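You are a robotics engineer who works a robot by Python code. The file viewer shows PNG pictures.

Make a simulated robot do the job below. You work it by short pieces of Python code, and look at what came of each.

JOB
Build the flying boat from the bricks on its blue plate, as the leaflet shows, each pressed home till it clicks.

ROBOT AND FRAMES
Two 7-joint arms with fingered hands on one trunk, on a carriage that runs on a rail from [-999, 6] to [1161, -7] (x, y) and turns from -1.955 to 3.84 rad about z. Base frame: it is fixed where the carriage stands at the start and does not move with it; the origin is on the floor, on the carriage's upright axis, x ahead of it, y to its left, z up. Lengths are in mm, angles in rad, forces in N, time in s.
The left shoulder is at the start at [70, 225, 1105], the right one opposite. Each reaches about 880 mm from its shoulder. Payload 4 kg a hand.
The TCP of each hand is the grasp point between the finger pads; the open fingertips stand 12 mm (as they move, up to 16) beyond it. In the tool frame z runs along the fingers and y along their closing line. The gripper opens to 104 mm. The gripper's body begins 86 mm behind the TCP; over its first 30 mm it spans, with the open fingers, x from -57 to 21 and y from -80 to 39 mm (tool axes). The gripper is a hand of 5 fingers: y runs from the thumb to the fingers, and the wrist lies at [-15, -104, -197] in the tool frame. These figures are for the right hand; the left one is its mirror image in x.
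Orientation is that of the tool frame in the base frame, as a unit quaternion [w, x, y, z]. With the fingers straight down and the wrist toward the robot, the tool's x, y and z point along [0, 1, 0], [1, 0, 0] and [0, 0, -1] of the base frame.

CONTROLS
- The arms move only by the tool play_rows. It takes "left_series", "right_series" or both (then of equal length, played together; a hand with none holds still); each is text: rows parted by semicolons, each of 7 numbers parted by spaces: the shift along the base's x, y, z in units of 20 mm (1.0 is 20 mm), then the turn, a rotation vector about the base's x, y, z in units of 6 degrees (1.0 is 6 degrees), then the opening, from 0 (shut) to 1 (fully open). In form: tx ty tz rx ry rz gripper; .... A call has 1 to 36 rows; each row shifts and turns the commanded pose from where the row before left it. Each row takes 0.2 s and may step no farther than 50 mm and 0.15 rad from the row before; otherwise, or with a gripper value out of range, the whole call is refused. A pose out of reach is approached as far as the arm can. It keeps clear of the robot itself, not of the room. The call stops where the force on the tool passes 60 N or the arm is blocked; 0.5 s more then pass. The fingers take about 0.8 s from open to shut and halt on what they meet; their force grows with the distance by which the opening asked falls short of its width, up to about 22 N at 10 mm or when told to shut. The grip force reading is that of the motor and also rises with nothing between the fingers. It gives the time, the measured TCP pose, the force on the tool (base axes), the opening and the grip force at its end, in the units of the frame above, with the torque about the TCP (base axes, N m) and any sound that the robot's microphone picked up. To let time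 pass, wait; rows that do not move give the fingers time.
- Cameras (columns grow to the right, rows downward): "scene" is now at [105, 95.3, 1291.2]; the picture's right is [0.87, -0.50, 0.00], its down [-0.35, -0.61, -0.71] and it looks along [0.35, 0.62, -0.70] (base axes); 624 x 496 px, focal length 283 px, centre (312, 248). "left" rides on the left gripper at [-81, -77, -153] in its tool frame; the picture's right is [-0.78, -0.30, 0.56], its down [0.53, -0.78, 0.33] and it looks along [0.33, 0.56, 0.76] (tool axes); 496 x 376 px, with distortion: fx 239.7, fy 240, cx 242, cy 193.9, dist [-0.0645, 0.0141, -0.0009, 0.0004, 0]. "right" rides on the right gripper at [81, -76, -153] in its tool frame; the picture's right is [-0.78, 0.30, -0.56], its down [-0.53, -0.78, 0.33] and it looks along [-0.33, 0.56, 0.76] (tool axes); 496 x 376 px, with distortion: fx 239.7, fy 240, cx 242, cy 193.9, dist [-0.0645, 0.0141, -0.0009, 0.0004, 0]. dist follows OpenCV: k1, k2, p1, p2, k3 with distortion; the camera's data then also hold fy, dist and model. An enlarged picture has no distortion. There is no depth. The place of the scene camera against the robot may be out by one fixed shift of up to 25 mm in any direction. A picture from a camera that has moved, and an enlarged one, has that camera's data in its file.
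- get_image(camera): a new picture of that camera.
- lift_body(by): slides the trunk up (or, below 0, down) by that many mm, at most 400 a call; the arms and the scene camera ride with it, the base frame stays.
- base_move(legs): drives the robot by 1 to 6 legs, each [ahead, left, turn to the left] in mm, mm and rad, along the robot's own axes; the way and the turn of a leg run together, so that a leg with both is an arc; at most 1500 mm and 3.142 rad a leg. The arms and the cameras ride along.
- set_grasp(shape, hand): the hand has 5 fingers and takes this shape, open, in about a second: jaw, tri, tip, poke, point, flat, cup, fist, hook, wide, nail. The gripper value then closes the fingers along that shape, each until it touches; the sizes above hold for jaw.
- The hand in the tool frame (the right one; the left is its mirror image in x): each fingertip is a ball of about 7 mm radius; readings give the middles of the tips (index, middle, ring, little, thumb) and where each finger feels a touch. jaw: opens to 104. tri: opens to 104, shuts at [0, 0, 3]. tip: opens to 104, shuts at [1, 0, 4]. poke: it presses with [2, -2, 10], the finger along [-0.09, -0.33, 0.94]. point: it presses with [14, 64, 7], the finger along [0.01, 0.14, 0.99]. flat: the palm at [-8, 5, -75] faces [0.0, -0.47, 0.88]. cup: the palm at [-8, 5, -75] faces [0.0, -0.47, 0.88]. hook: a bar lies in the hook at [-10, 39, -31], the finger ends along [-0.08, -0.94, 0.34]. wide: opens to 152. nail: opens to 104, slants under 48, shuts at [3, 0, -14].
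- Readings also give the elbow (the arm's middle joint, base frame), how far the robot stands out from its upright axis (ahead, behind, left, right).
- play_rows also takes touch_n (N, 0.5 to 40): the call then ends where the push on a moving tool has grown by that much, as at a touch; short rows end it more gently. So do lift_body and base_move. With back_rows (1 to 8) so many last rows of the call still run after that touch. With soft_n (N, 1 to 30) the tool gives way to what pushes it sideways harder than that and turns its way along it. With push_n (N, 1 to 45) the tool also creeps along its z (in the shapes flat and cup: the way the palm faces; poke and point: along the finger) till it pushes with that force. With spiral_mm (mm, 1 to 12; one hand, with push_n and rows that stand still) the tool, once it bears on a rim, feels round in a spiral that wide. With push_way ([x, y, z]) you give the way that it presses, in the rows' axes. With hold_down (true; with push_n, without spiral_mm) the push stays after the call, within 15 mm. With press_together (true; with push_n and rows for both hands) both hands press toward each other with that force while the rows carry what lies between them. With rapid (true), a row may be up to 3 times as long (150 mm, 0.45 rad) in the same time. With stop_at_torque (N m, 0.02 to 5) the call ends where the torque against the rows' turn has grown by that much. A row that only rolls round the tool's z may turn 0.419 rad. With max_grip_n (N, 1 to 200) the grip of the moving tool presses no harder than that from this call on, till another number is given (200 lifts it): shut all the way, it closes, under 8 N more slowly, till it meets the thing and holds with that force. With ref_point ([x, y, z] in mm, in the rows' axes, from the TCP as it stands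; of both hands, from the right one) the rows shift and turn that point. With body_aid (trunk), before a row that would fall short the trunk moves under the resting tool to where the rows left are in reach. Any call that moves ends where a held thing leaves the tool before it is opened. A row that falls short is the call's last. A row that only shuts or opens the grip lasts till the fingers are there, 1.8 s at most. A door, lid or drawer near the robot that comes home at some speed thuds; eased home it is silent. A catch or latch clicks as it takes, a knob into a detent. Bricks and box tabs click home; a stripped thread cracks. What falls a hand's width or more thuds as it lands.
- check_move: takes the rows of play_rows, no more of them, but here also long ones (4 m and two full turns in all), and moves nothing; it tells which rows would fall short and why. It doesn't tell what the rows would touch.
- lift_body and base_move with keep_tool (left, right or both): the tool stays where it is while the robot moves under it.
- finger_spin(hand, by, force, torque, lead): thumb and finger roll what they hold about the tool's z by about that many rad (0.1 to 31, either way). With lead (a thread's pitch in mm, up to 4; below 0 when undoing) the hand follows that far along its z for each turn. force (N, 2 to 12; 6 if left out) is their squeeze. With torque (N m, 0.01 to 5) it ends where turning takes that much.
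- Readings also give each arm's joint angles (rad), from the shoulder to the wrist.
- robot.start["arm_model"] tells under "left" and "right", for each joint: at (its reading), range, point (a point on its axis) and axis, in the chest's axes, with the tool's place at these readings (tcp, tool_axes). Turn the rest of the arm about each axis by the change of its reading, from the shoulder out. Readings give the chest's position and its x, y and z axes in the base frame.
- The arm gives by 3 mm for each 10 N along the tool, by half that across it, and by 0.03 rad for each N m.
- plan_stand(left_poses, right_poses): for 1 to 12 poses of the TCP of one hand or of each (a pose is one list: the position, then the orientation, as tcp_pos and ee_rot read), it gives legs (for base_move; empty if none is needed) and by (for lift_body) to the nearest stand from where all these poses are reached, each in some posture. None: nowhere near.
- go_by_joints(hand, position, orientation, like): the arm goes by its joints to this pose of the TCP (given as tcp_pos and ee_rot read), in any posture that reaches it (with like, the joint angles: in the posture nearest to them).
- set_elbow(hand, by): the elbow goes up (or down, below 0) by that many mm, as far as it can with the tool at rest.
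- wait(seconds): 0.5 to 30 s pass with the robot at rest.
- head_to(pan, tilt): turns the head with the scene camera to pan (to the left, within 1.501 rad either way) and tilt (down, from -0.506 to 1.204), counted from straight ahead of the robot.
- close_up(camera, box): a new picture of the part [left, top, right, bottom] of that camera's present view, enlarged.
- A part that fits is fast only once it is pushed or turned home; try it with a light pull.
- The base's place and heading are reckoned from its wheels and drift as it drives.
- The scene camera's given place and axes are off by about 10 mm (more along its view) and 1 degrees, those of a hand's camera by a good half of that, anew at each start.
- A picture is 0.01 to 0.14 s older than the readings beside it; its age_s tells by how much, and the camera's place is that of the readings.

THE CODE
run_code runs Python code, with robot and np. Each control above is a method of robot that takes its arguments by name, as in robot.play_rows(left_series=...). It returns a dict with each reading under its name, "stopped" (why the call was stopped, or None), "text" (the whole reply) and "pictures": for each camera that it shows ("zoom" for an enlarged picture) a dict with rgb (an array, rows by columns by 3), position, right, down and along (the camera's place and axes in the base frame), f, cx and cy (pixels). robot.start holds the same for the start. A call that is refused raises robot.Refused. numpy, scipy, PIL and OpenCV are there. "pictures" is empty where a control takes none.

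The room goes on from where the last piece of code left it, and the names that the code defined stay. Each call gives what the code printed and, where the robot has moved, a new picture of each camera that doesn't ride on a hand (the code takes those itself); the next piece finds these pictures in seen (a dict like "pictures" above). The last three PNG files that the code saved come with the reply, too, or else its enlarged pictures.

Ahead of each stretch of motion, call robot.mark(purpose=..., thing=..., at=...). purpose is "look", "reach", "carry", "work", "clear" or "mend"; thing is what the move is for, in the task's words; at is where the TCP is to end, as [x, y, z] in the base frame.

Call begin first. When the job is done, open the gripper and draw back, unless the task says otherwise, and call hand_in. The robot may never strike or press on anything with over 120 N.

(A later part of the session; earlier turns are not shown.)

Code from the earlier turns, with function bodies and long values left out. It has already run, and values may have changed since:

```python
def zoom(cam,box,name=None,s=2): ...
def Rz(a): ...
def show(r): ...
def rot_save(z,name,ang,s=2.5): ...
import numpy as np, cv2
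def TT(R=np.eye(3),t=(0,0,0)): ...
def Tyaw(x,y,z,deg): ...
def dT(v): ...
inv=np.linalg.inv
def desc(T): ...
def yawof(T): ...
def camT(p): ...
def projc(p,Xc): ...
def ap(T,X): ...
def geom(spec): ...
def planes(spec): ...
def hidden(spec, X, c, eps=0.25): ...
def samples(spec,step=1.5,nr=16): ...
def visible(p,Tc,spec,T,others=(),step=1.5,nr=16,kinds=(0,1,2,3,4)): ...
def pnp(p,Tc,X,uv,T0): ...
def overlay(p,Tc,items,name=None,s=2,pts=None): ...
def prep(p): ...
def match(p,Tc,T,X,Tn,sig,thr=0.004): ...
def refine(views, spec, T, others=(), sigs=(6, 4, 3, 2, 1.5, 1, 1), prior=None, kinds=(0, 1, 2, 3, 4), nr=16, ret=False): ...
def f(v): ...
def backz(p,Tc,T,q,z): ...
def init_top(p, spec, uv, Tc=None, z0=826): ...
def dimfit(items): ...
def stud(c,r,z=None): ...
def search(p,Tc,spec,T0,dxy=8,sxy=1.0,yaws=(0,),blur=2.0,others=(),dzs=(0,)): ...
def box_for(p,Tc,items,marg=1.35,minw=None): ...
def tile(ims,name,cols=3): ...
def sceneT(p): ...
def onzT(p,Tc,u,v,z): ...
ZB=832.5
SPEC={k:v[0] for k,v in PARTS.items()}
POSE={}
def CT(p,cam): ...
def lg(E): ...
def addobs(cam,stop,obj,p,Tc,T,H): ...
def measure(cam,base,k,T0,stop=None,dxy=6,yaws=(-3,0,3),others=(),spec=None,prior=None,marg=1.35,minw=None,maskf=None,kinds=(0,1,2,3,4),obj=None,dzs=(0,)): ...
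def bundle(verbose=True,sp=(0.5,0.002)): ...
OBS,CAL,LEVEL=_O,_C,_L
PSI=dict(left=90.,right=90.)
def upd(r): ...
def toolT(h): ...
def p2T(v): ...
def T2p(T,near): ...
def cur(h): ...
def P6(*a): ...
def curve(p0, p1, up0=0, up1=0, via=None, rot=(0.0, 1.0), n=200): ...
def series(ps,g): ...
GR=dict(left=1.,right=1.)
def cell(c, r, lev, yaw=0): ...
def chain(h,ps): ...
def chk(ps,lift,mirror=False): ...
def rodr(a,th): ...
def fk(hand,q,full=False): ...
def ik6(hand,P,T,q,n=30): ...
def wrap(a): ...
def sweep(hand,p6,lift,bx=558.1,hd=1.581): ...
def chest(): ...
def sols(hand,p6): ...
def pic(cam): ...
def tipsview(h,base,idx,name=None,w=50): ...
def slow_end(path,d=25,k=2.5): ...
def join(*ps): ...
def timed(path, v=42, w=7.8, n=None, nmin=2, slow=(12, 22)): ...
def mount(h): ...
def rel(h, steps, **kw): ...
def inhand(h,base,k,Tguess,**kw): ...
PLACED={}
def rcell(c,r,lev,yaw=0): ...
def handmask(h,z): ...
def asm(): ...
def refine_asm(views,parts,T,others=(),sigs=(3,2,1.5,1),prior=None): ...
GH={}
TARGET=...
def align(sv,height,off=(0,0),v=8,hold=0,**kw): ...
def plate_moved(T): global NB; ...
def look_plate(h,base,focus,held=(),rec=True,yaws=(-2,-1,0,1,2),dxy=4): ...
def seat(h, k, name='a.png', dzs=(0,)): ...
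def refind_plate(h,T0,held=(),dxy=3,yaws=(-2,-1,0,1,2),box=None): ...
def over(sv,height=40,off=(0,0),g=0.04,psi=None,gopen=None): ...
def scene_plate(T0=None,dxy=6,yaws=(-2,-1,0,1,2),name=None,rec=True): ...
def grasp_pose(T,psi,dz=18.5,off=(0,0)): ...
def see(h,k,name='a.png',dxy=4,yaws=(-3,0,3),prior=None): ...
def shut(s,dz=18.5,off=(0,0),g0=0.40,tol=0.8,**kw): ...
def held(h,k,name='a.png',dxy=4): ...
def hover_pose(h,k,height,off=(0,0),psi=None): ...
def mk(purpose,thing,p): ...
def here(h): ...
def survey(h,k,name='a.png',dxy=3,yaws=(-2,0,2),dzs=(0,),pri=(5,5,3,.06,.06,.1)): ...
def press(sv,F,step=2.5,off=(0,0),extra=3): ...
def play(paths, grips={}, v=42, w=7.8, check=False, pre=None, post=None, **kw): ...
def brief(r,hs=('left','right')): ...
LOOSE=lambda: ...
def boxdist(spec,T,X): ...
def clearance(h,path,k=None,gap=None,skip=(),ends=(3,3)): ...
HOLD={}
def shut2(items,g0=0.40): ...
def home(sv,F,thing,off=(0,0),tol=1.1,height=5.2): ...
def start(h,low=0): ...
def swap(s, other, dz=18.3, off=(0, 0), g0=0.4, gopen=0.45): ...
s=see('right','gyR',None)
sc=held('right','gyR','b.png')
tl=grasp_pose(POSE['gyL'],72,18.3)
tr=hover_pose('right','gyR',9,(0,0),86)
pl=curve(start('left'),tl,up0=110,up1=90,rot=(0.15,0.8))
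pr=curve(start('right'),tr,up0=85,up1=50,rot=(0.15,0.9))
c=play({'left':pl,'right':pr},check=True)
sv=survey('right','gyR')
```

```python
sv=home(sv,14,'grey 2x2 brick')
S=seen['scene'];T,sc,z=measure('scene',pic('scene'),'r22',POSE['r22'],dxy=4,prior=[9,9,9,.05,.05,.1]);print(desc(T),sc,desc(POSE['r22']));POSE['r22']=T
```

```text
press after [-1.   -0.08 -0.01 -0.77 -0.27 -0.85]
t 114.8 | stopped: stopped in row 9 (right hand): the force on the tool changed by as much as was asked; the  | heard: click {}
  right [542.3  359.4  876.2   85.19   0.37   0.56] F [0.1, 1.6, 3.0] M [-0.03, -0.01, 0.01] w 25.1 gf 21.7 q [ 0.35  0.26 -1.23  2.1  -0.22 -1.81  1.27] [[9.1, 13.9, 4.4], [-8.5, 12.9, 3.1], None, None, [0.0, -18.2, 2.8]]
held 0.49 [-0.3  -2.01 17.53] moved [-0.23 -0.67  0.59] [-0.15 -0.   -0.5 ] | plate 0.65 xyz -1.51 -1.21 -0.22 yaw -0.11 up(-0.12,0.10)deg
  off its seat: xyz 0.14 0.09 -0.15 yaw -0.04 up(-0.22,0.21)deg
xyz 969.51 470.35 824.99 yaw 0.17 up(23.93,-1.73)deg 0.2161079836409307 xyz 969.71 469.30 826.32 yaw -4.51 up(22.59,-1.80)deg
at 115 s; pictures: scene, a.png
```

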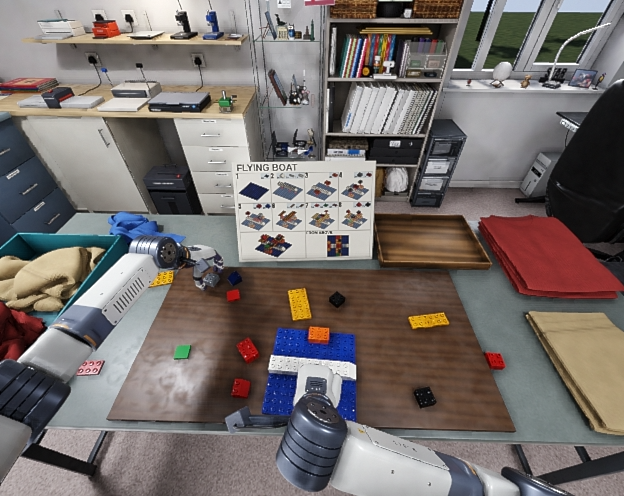

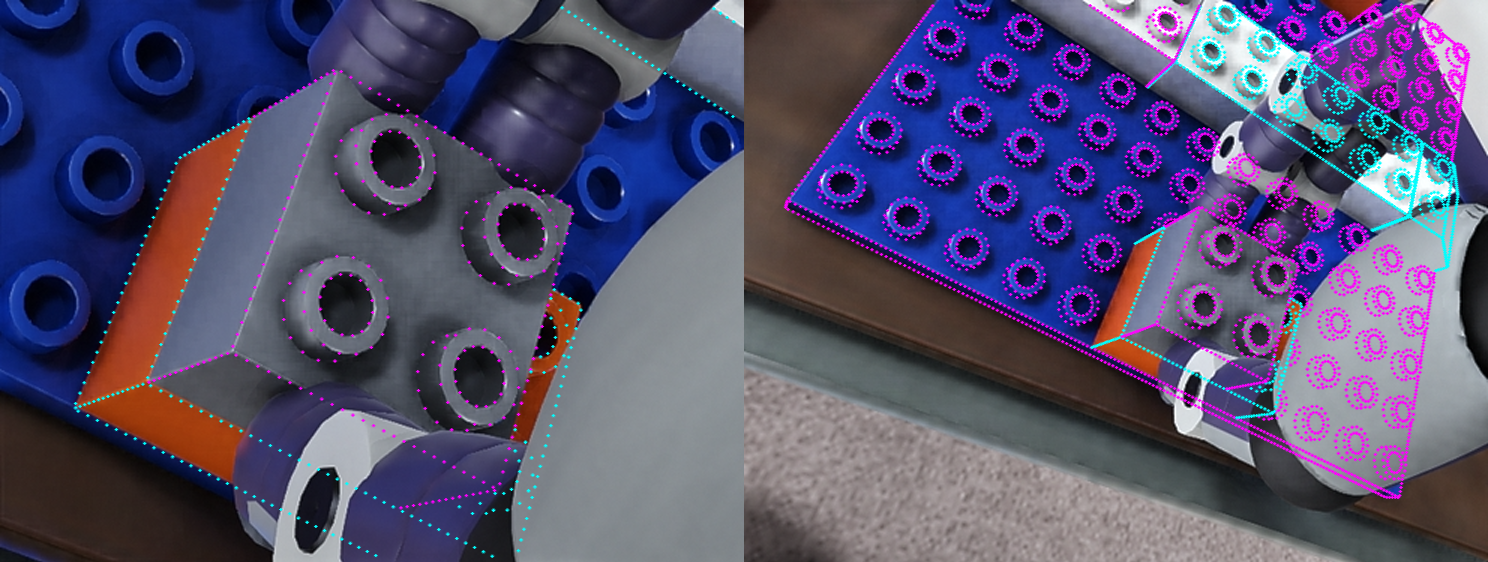

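```python
PLACED['gyR']=TARGET['gyR']
zz=zoom('scene',[445,320,545,400],'b.png')
overlay(zz,CT(zz,'scene'),[(SPEC['r22'],POSE['r22'])],'a.png')
```

```text
at 115 s; pictures: b.png, a.png
```

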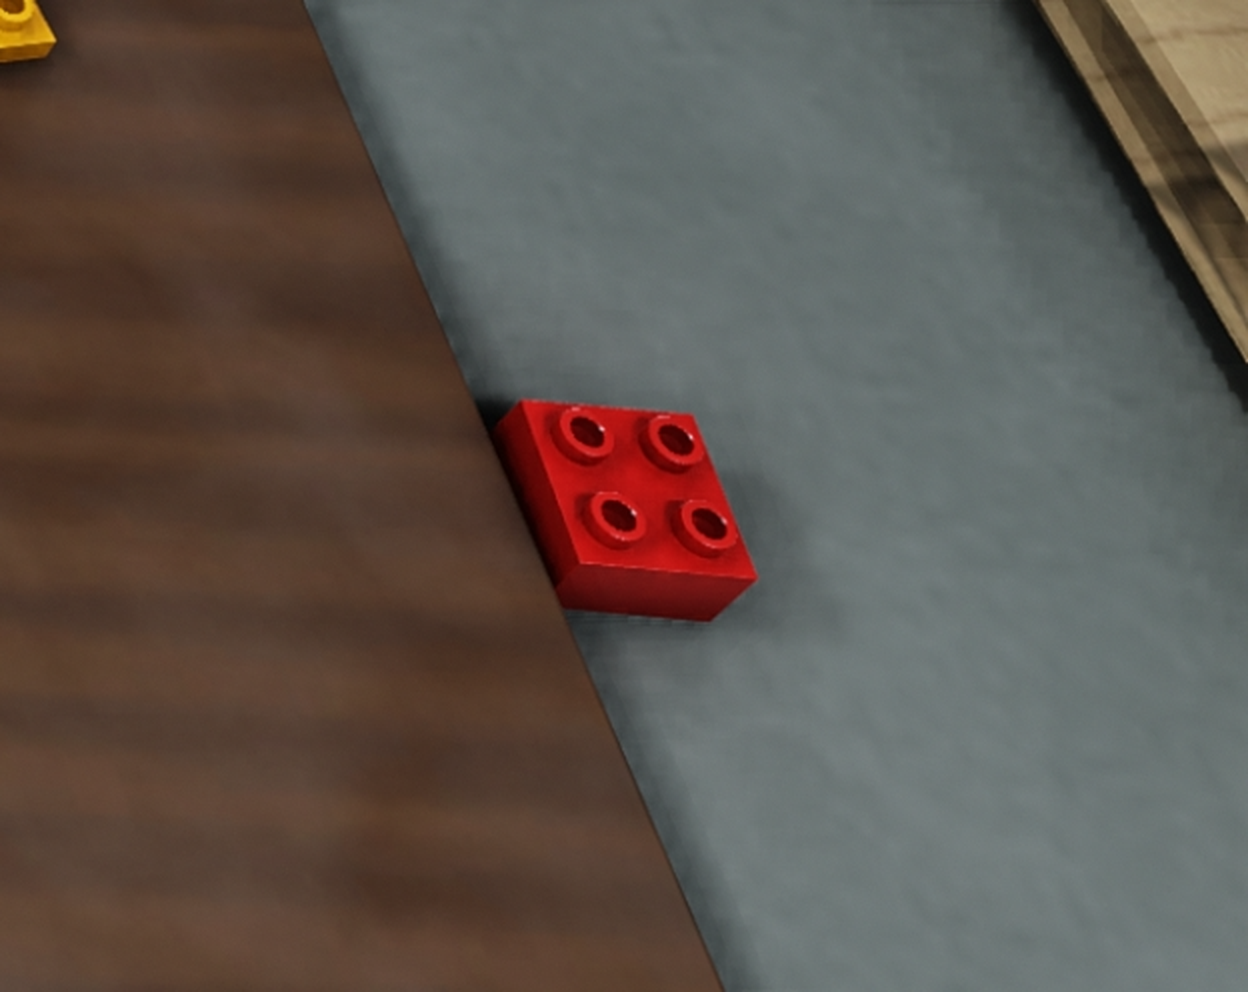

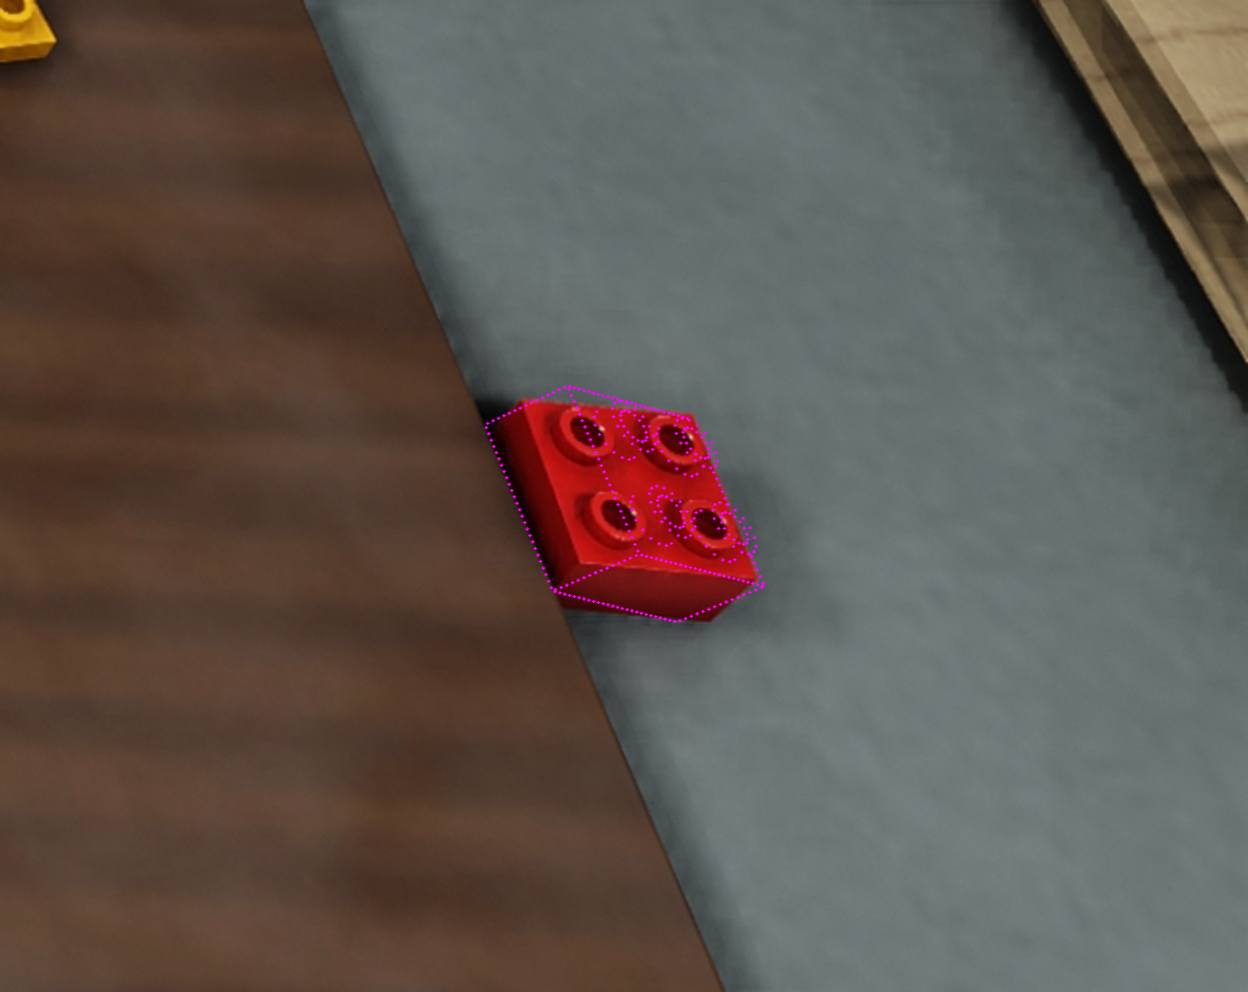

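```python
Tc=CT(zz,'scene');W=np.array([onzT(zz,Tc,u/2,v/2,ZT+19.15) for u,v in((579,564),(757,578),(693,414),(522,400))]);c=W.mean(0)
T,sc,z=measure('scene',pic('scene'),'r22',Tyaw(c[0],c[1],ZT,-4),dxy=3);print(desc(T),sc);POSE['r22']=Tyaw(c[0],c[1],ZT,yawof(T));LEVEL['r22']='table'
print('board edge',onzT(zz,Tc,470/2,390/2,ZB),onzT(zz,Tc,600/2,690/2,ZB),c)
s=see('left','gyL',None)
mk('reach','grey 2x2 brick',grasp_pose(s['T'],72))
r=swap(s,'right')
sc=held('left','gyL','b.png');assert sc>0.3
tr=grasp_pose(POSE['r22'],88,19.5,(3,0));tl=hover_pose('left','gyL',9,(0,0),86);print(tr,tl)
pr=curve(start('right'),tr,up0=70,up1=110,rot=(0.15,0.8));pl=curve(start('left'),tl,up0=85,up1=50,rot=(0.15,0.9))
c=play({'left':pl,'right':pr},check=True);print(c,clearance('left',pl,'gyL'),clearance('right',pr,gap=48));assert 'every' in c
mk('carry','grey 2x2 brick',tl)
r=play({'left':pl,'right':pr},{'right':(0.52,0.2,0.5)})
s=see('right','r22','b.png');sv=survey('left','gyL')
```

```text
xyz 974.32 471.06 819.54 yaw -3.97 up(0.12,-0.32)deg 0.6329323399067958
board edge [953.82 491.87 833.94] [954.04 435.21 833.94] [972.9  469.94 840.88]
seen 0.55 gyL xyz 250.78 688.75 834.16 yaw -18.24 up(0.06,-0.16)deg | in tool [ 1.71  0.13 17.  ] psi-yaw 90.03
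left shut by [-1.66  0.66  1.31 -0.03  0.    0.  ]
t 116.5 | stopped:  | heard: None {}
  left [251.2  689.6  851.8   71.94  -0.1    0.13] F [-0.7, 0.0, 0.7] M [0.01, 0.03, 0.01] w 26.8 gf 21.9 q [ 0.76  0.55 -0.66  1.04  0.92 -0.89 -0.18] [[-7.8, 15.1, 3.7], [7.8, 15.3, 3.8], None, None, [-0.6, -16.8, 3.0]]
  right [543.1  358.3  875.4   85.19   0.25   0.45] F [1.5, 0.1, 0.0] M [0.02, 0.01, -0.03] w 48.0 gf 0.0 q [ 0.35  0.25 -1.23  2.1  -0.22 -1.81  1.27] 
held 0.49 [-0.71 -1.66 18.6 ] moved [ 0.63 -1.68 -0.3 ] [-1.27 -0.12  2.07]
[975.89 469.73 841.23  86.03   0.     0.  ] [555.13 517.81 887.13  84.14   1.09   0.16]
every row is in reach ['orR 9.6 (part at 379 of 383)'] ['gyR 6.1 (tip at 7 of 494)', 'r22 6.8 (tip at 491 of 494)']
t 120.2 | stopped:  | heard: None {}
  left [554.5  517.4  886.9   83.93   0.81   0.07] F [0.2, 0.1, 0.0] M [0.01, 0.04, 0.01] w 24.1 gf 22.2 q [ 0.52  0.23 -0.94  1.78  0.06 -1.46  0.86] [[-8.5, 15.6, 3.8], [8.8, 15.1, 3.0], None, None, [-0.8, -16.5, 3.3]]
  right [975.5  471.3  840.1   85.76   0.     0.  ] F [-0.4, 0.0, 0.3] M [0.0, -0.02, 0.01] w 53.4 gf 0.2 q [ 0.1   1.26 -0.64  1.83  0.57 -0.68  0.89] 
seen 0.60 r22 xyz 973.86 469.67 822.18 yaw -4.11 up(0.04,0.08)deg | in tool [ 3.12 -1.35 20.81] psi-yaw 89.77
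held 0.47 [-0.4  -1.81 18.36] moved [-0.32 -0.15  0.24] [ 0.1   0.29 -0.54] | plate 0.67 xyz -2.27 -0.26 1.48 yaw -0.22 up(0.01,0.31)deg
  off its seat: xyz 0.00 -0.30 8.21 yaw -0.67 up(0.27,-0.30)deg
at 120 s; pictures: scene, b.png, a.png
```

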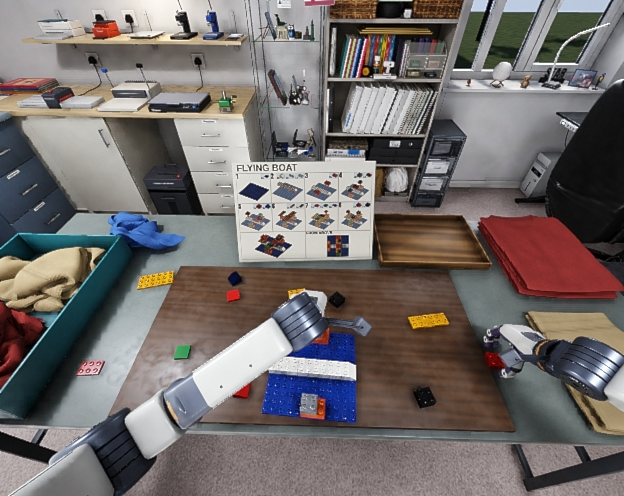

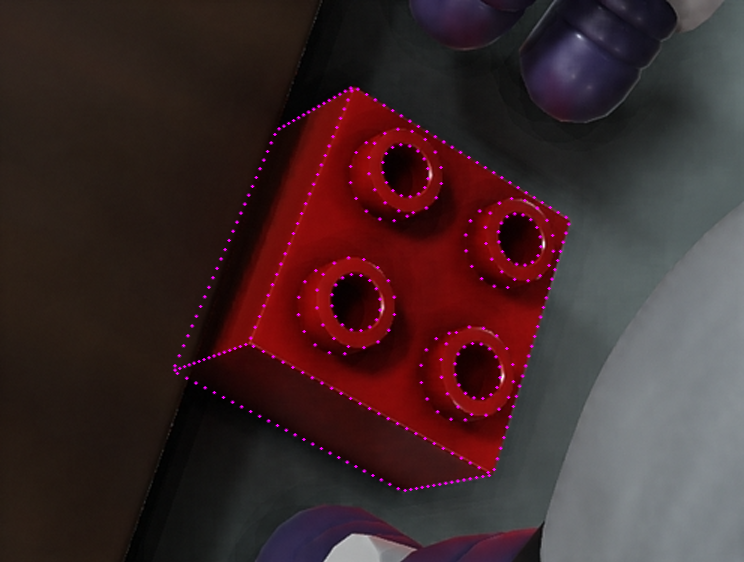

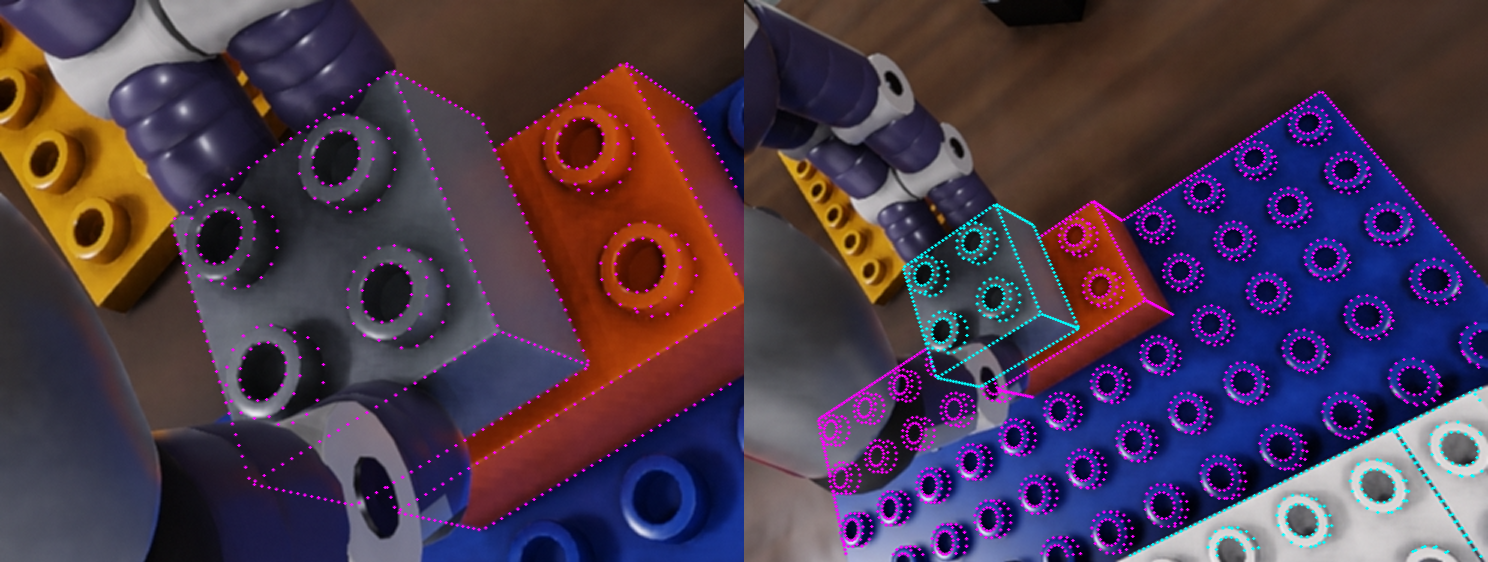

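```python
def home(sv,F,thing,off=(0,0),tol=1.1,height=5.2):
    h,k=sv['h'],sv['k']
    for i in range(3):
        E=sv['E'];tilt=np.degrees(np.hypot(E[0,2],E[1,2]))
        if np.hypot(E[0,3]-off[0],E[1,3]-off[1])<tol and abs(yawof(E))<0.9 and tilt<1.0 and E[2,3]>4.3:break
        align(sv,height,off=off);sv=survey(h,k,name='b.png')
    else: print('NOT ALIGNED');sv['ok']=False;return sv
    p=T2p(sv['Tp']@TARGET[k]@inv(GH[h]),PSI[h]);mk('work',thing,p)
    r=press(sv,F,off=off);sv=survey(h,k,dzs=(-1,0,1,2,3))
    sv['ok']=(r.get('heard') or '').endswith('click') and abs(sv['E'][2,3])<0.6 and np.linalg.norm(sv['E'][:2,3])<0.8
    if sv['ok']:PLACED[k]=TARGET[k]
    print('OK' if sv['ok'] else 'NOT HOME');return sv
sv=home(sv,14,'grey 2x2 brick');assert sv['ok']
HOLD.pop('left')
tl=grasp_pose(POSE['r23'],38,18.3);pl=curve(start('left',1.5),tl,up0=70,up1=90,rot=(0.15,0.8))
c=play({'left':pl},check=True);print(c,clearance('left',pl,gap=48));assert 'every' in c
mk('reach','red 2x3 brick',tl)
r=play({'left':pl},{'left':(0.52,0.2,0.5)},pre={'left':[0.45]})
sl=see('left','r23','b.png')
```

```text
press after [-0.08  0.4  -0.01  0.68 -0.32 -0.23]
t 122.6 | stopped: stopped in row 9 (left hand): the force on the tool changed by as much as was asked; the c | heard: click {}
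  left [555.9  519.6  877.8   84.96   0.8   -0.15] F [0.1, 0.6, 2.9] M [-0.04, 0.04, -0.04] w 23.9 gf 22.2 q [ 0.52  0.22 -0.94  1.75  0.05 -1.44  0.87] [[-7.5, 15.1, 3.3], [9.1, 14.0, 4.1], None, None, [0.3, -16.5, 2.4]]
held 0.44 [-0.16 -2.11 18.  ] moved [-0.25 -0.3   0.35] [-0.04  0.51 -0.53] | plate 0.67 xyz 0.02 0.70 0.61 yaw -0.27 up(-0.10,0.38)deg
  off its seat: xyz -0.05 -0.12 0.27 yaw -0.11 up(0.38,-0.07)deg
OK
every row is in reach ['gyL 4.1 (tip at 3 of 228)', 'r23 6.6 (tip at 222 of 228)']
t 126.5 | stopped:  | heard: None {}
  left [396.6  476.5  851.8   38.15   0.21  -0.1 ] F [0.7, -1.0, 0.1] M [0.01, 0.0, 0.0] w 52.6 gf 0.1 q [ 0.43  0.8  -0.82  1.86  0.96 -0.92 -0.19] 
seen 0.51 r23 xyz 395.47 476.01 834.68 yaw -51.99 up(-0.21,-0.17)deg | in tool [ 1.33  1.08 17.92] psi-yaw 90.11
at 127 s; pictures: scene, a.png, b.png
```

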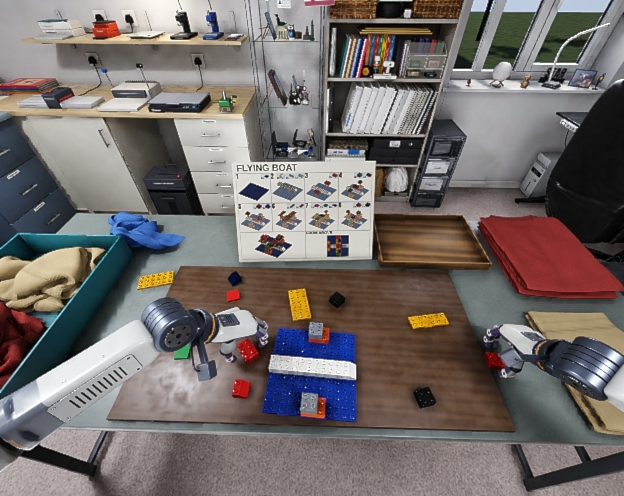

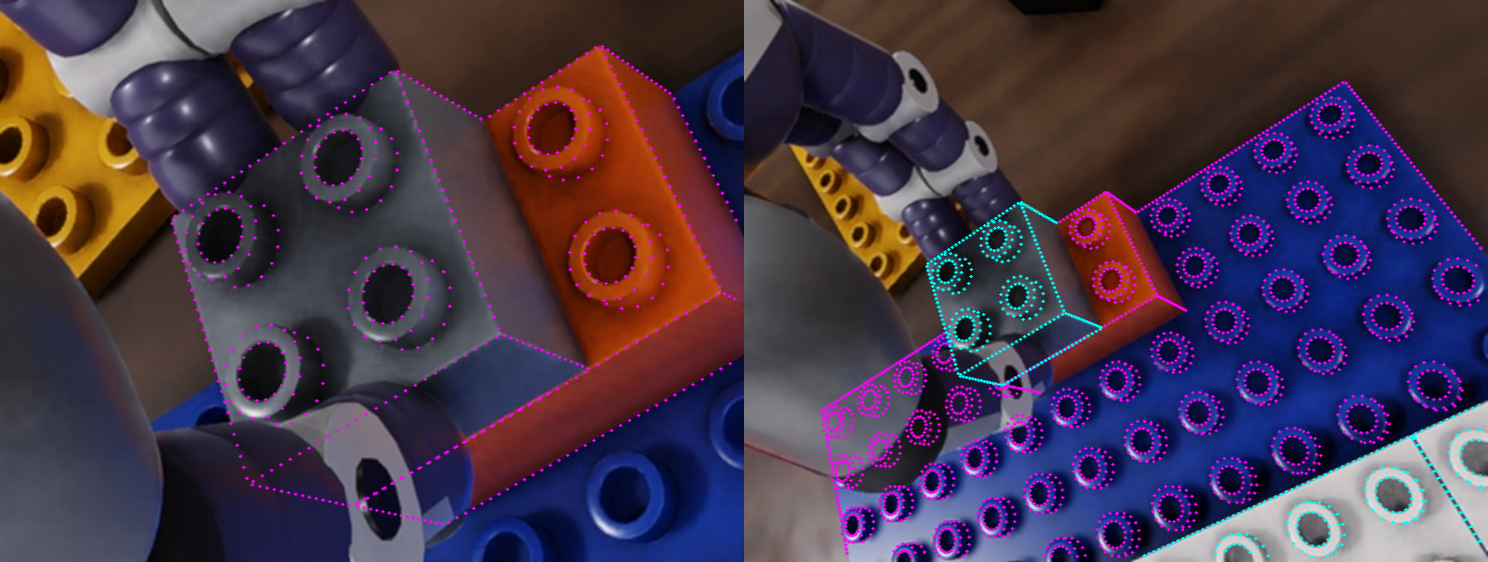

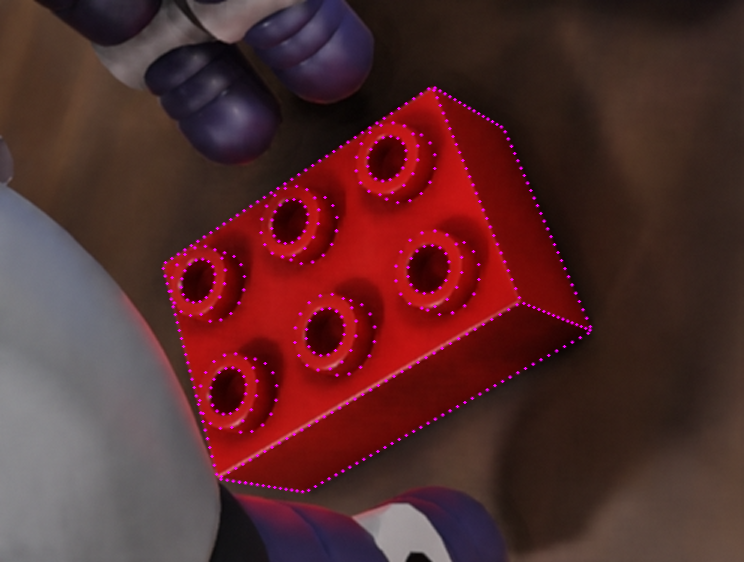

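```python
r=shut2([(sl,18.3,(0,0))])
sc=held('left','r23','b.png');assert sc>0.3
T,z=scene_plate()
tl=hover_pose('left','r23',9,(0,0),86);pl=curve(start('left'),tl,up0=80,up1=45,rot=(0.1,0.85))
c=play({'left':pl},check=True);print(c,clearance('left',pl,'r23'));assert 'every' in c
mk('carry','red 2x3 brick',tl)
r=play({'left':pl})
sv=survey('left','r23')
```

```text
left shut by [ 0.03  1.79  0.39 -0.11  0.    0.  ]
t 128.4 | stopped:  | heard: None {}
  left [396.5  477.6  853.    38.15   0.21  -0.1 ] F [-0.3, 0.1, 0.2] M [0.03, 0.02, -0.02] w 24.4 gf 22.2 q [ 0.44  0.8  -0.82  1.85  0.96 -0.92 -0.19] [[-7.9, 13.7, 4.2], [8.9, 14.0, 3.8], None, None, [-0.3, -16.7, 3.5]]
held 0.43 [-0.11 -2.2  18.54] moved [ 0.04 -2.15 -0.23] [-0.37  0.61  1.05]
scene: plate xyz 549.89 437.54 834.79 yaw -3.96 up(0.06,0.08)deg 0.71
every row is in reach ['w26 9.3 (part at 206 of 210)']
t 131.1 | stopped:  | heard: None {}
  left [556.5  440.2  887.1   84.84  -0.14  -0.57] F [0.0, 0.0, -0.4] M [0.04, -0.04, 0.0] w 23.2 gf 22.3 q [ 0.37  0.25 -0.97  2.   -0.05 -1.58  0.92] [[-8.2, 14.0, 4.1], [8.9, 13.9, 4.0], None, None, [-0.1, -16.6, 2.8]]
held 0.41 [ 0.43 -1.94 19.09] moved [-0.52  0.27 -0.56] [ 0.16  0.29 -0.98] | plate 0.63 xyz -1.34 1.05 -0.14 yaw -0.22 up(0.07,0.14)deg
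  off its seat: xyz -1.62 0.26 7.52 yaw -1.09 up(0.10,-0.04)deg
at 131 s; pictures: scene, b.png, a.png
```

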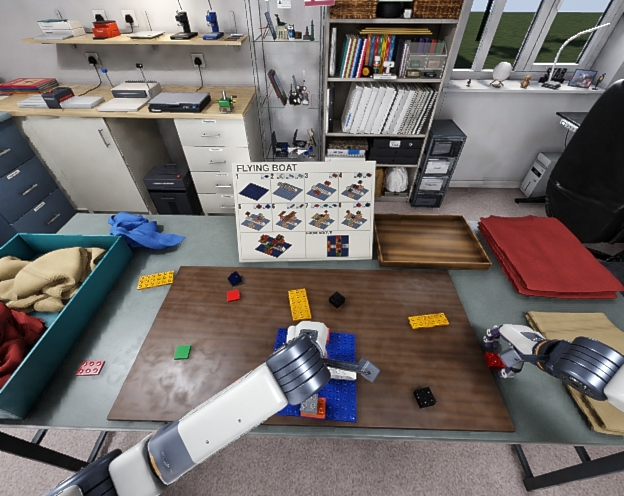

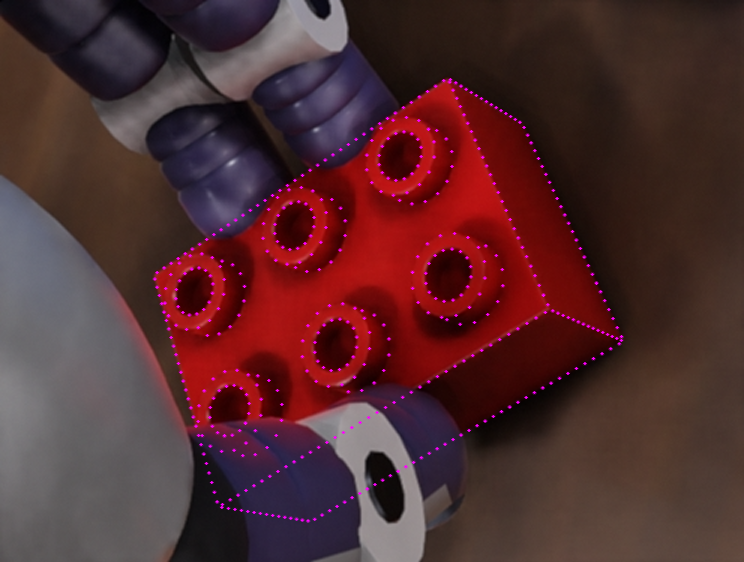

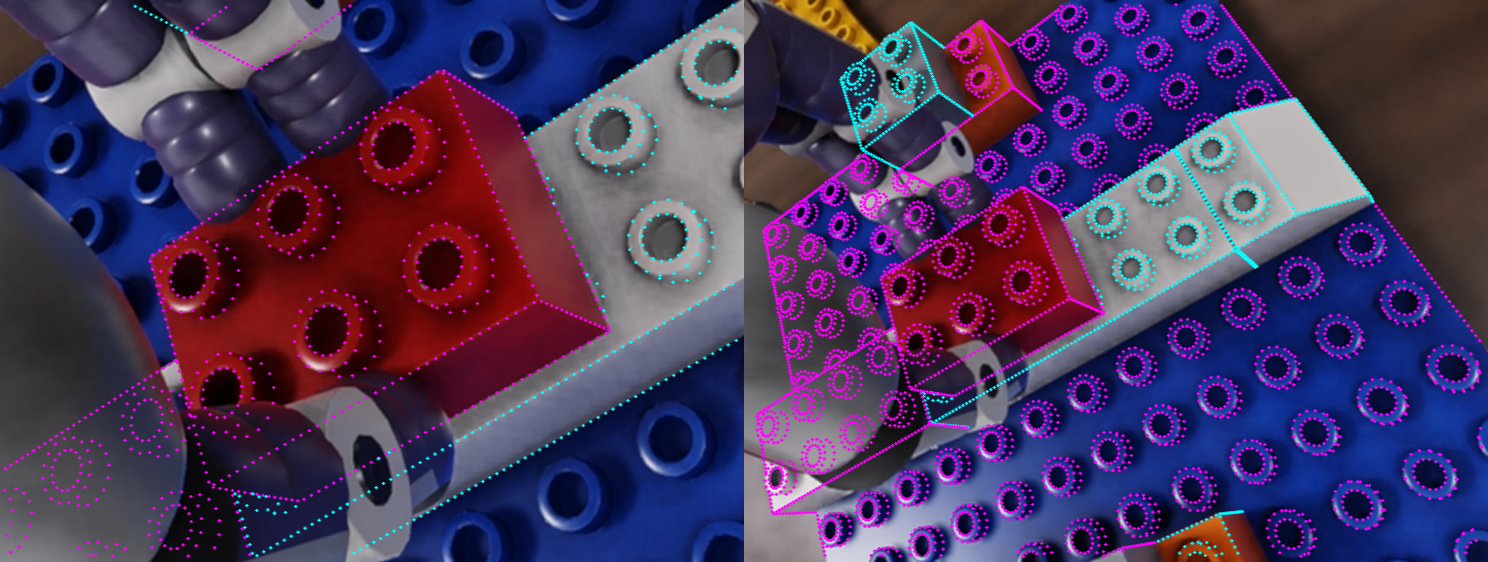

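```python
sv=home(sv,18,'red 2x3 brick');assert sv['ok']
ps=[here('left'),P6(450,560,930,110),grasp_pose(POSE['bsl'],130,17,(-4.3,0)),P6(400,620,930,90),P6(500,540,940,20),P6(570,480,930,-50),P6(598,433,890,-94),P6(598,433,875,-94),P6(560,520,930,-50),P6(508,612,850,12)]
print(robot.check_move(left_series=series(ps,0.5))['text'])
```

```text
align by [ 1.52 -0.36 -2.33  1.09 -0.03 -0.1 ]
t 131.9 | stopped:  | heard: None {}
  left [557.9  438.3  885.1   85.87  -0.14  -0.68] F [-0.6, 0.6, 0.0] M [0.01, -0.01, 0.01] w 23.2 gf 22.1 q [ 0.37  0.24 -0.98  1.99 -0.07 -1.59  0.93] [[-8.1, 14.2, 4.2], [9.5, 13.9, 3.9], None, None, [-0.1, -16.7, 2.3]]
held 0.40 [ 0.42 -1.93 19.02] moved [0.01 0.01 0.08] [ 0.05  0.03 -0.01] | plate 0.62 xyz -1.24 0.54 2.17 yaw -0.29 up(0.06,0.21)deg
  off its seat: xyz -0.30 -0.66 5.45 yaw -0.11 up(0.11,-0.09)deg
press after [ 0.31  0.67 -0.01  0.11 -0.1  -0.1 ]
t 134.2 | stopped: stopped in row 9 (left hand): the force on the tool changed by as much as was asked; the c | heard: click {}
  left [558.4  439.8  878.2   85.87   0.08  -0.92] F [-0.1, 1.0, 3.7] M [0.01, -0.02, 0.05] w 23.5 gf 22.5 q [ 0.36  0.25 -0.99  1.97 -0.07 -1.56  0.94] [[-8.0, 13.5, 4.7], [9.8, 13.7, 3.3], None, None, [1.0, -16.7, 3.3]]
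held 0.41 [ 0.77 -2.25 18.25] moved [-0.37 -0.32  0.77] [-0.36  0.27  0.05] | plate 0.62 xyz -0.28 0.90 0.97 yaw -0.24 up(-0.03,0.19)deg
  off its seat: xyz -0.11 0.06 -0.05 yaw 0.03 up(0.06,-0.02)deg
OK
every row is in reach
left fingertips at the last pose, as now bent (base frame): [[527.0, 608.0, 844.0], [524.0, 626.0, 845.0], [499.0, 635.0, 915.0], [496.0, 647.0, 920.0], [486.0, 608.0, 846.0]]
at 134 s; pictures: scene, b.png, a.png
```

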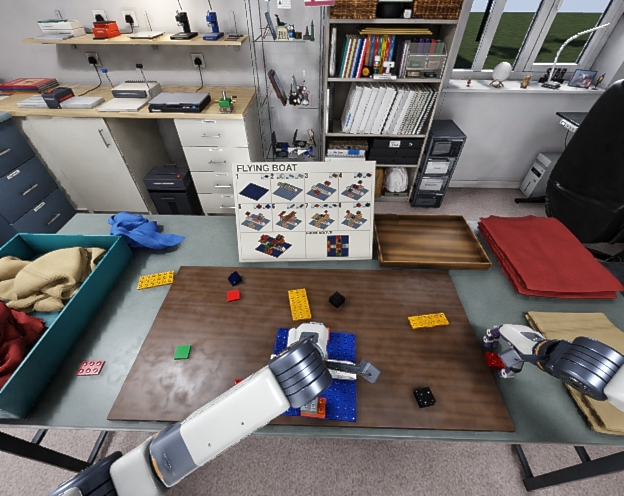

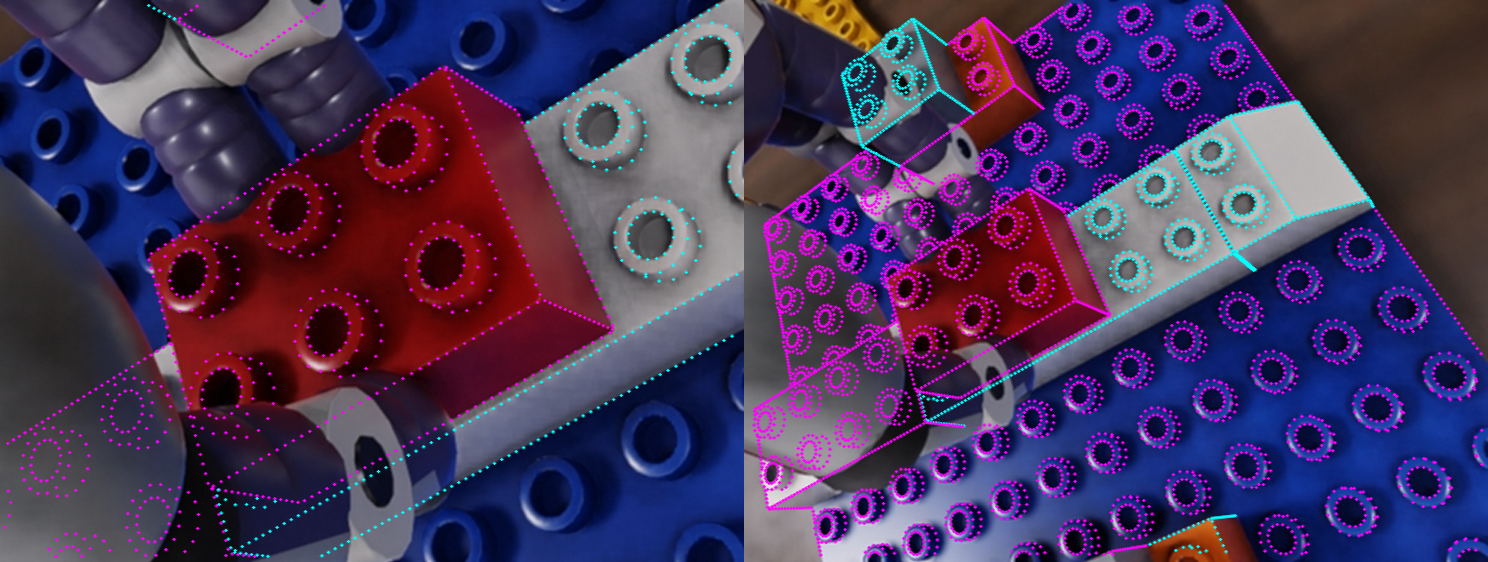

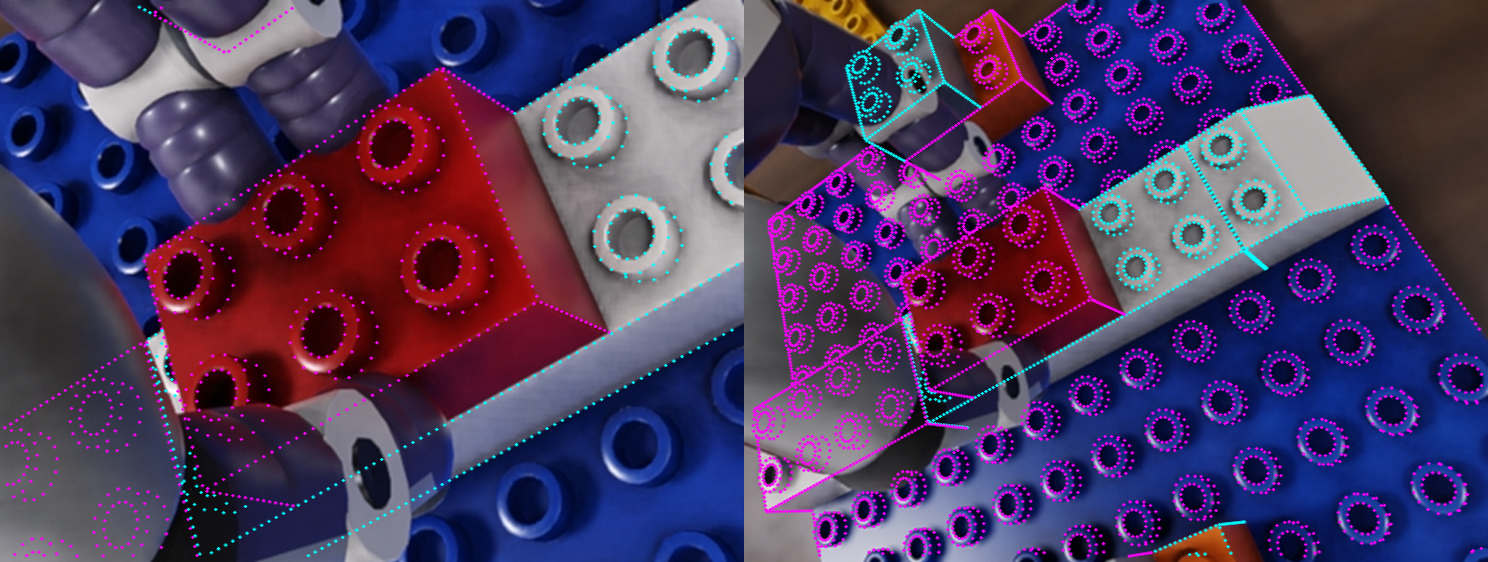

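```python
s=see('right','r22',None)
mk('reach','red 2x2 brick',grasp_pose(s['T'],86))
r=swap(s,'left',18.8,(2,0))
sc=held('right','r22','b.png');assert sc>0.3
tl=grasp_pose(POSE['bsl'],130,17.3,(-4.3,0));tr=hover_pose('right','r22',9,(0,0),86);print(tr,tl)
a=start('right');pl=curve(start('left'),tl,up0=90,up1=110,via=[(440,520,950)],rot=(0.15,0.8));pr=curve(a,tr,up0=70,up1=60,via=[a[:3]+[5,0,130],(560,442,960)],rot=(0.15,0.9))
print(timed(pr)[:4])
c=play({'left':pl,'right':pr},check=True);print(c,clearance('left',pl,gap=48),clearance('right',pr,'r22'))
for s_,e in sols('left',tl):print(s_,e)
```

```text
seen 0.60 r22 xyz 973.81 469.57 822.27 yaw -4.11 up(0.04,0.06)deg | in tool [ 2.87 -1.1  21.15] psi-yaw 89.76
right shut by [-0.91 -0.98 -2.36  0.24  0.    0.  ]
t 136.1 | stopped:  | heard: None {}
  left [558.2  439.5  877.7   85.87  -0.47  -0.44] F [-0.4, -0.2, -0.4] M [-0.04, -0.01, -0.01] w 47.4 gf 0.0 q [ 0.37  0.24 -0.99  1.97 -0.07 -1.57  0.94] 
  right [974.3  471.7  838.7   85.76   0.     0.  ] F [0.4, -0.9, 0.1] M [-0.03, -0.01, 0.01] w 25.2 gf 22.1 q [ 0.1   1.25 -0.64  1.83  0.56 -0.68  0.9 ] [[9.7, 15.7, 4.0], [-8.7, 15.7, 3.0], None, None, [-0.3, -16.4, 2.5]]
held 0.43 [ 1.79 -0.86 17.59] moved [ 0.24 -0.83  1.2 ] [-0.19 -0.4  -0.24]
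[472.42 442.54 886.08  86.45   0.39   0.24] [320.31 696.15 851.22 129.71   0.     0.  ]
[[975.44 470.91 840.82  85.85   0.07  -0.21]
 [975.18 470.88 856.16  85.85   0.07  -0.21]
 [967.32 470.31 885.5   85.85   0.07  -0.21]
 [938.12 468.31 911.87  85.87   0.08  -0.19]]
every row is in reach ['r23 3.7 (tip at 3 of 427)', 'bsl 7.1 (tip at 421 of 427)'] ['w24 9.8 (part at 576 of 581)']
[ 0.66 -0.09  0.    1.04 -0.51 -1.22  0.78] [ 362.1   286.57 1026.54]
[ 0.68  0.07 -0.3   1.04 -0.27 -1.29  0.95] [ 312.58  292.28 1030.75]
[ 0.75  0.21 -0.6   1.04 -0.03 -1.32  1.12] [ 269.34  303.58 1049.14]
[ 0.86  0.32 -0.9   1.04  0.19 -1.3   1.29] [ 237.04  318.34 1077.53]
[ 0.99  0.39 -1.2   1.04  0.4  -1.26  1.43] [ 217.12  334.55 1111.39]
[ 1.13  0.42 -1.5   1.04  0.59 -1.19  1.57] [ 208.74  350.86 1147.7 ]
[ 1.27  0.41 -1.8   1.04  0.78 -1.1   1.69] [ 211.49  366.6  1184.72]
[ 1.41  0.36 -2.1   1.04  0.97 -0.99  1.79] [ 225.59  381.11 1220.94]
at 136 s; pictures: scene, b.png
```

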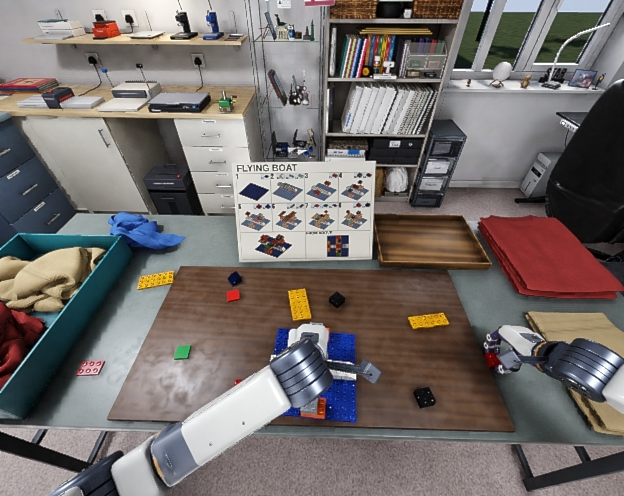

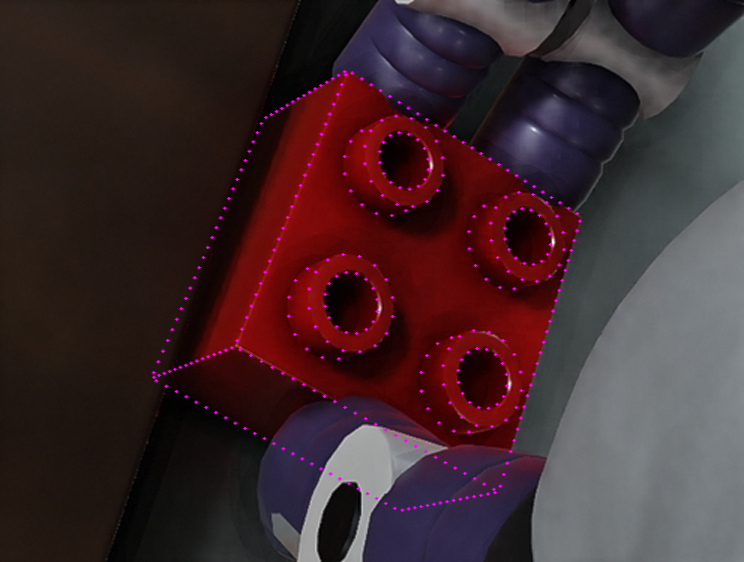

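```python
mk('carry','red 2x2 brick',tr)
r=play({'left':pl,'right':pr},{'left':(0.52,0.2,0.5)})
sl=see('left','bsl','b.png');sv=survey('right','r22')
```

```text
t 140.1 | stopped:  | heard: None {}
  left [321.   695.1  851.6  129.77   0.29  -0.14] F [-0.1, 0.0, -0.1] M [0.0, -0.01, 0.0] w 53.5 gf 0.1 q [ 0.74  0.2  -0.57  1.05 -0.06 -1.31  1.11] 
  right [472.   442.9  884.2   86.79   0.13   0.45] F [-0.4, 0.5, -0.5] M [0.02, 0.02, 0.03] w 25.0 gf 22.2 q [ 0.56  0.06 -1.2   1.77 -0.08 -1.71  1.25] [[8.9, 15.3, 4.3], [-8.8, 15.5, 3.3], None, None, [0.0, -16.7, 3.1]]
seen 0.48 bsl xyz 317.23 693.22 833.07 yaw -139.92 up(0.58,0.37)deg | in tool [ 3.64  0.92 17.36] psi-yaw 269.64
held 0.46 [ 1.65 -0.67 18.07] moved [ 0.14  0.19 -0.47] [ 0.03 -0.01 -0.09] | plate 0.60 xyz 0.15 0.12 0.39 yaw -0.18 up(-0.01,-0.04)deg
  off its seat: xyz 1.05 -2.70 7.65 yaw 0.28 up(-0.06,0.18)deg
at 140 s; pictures: scene, b.png, a.png
```

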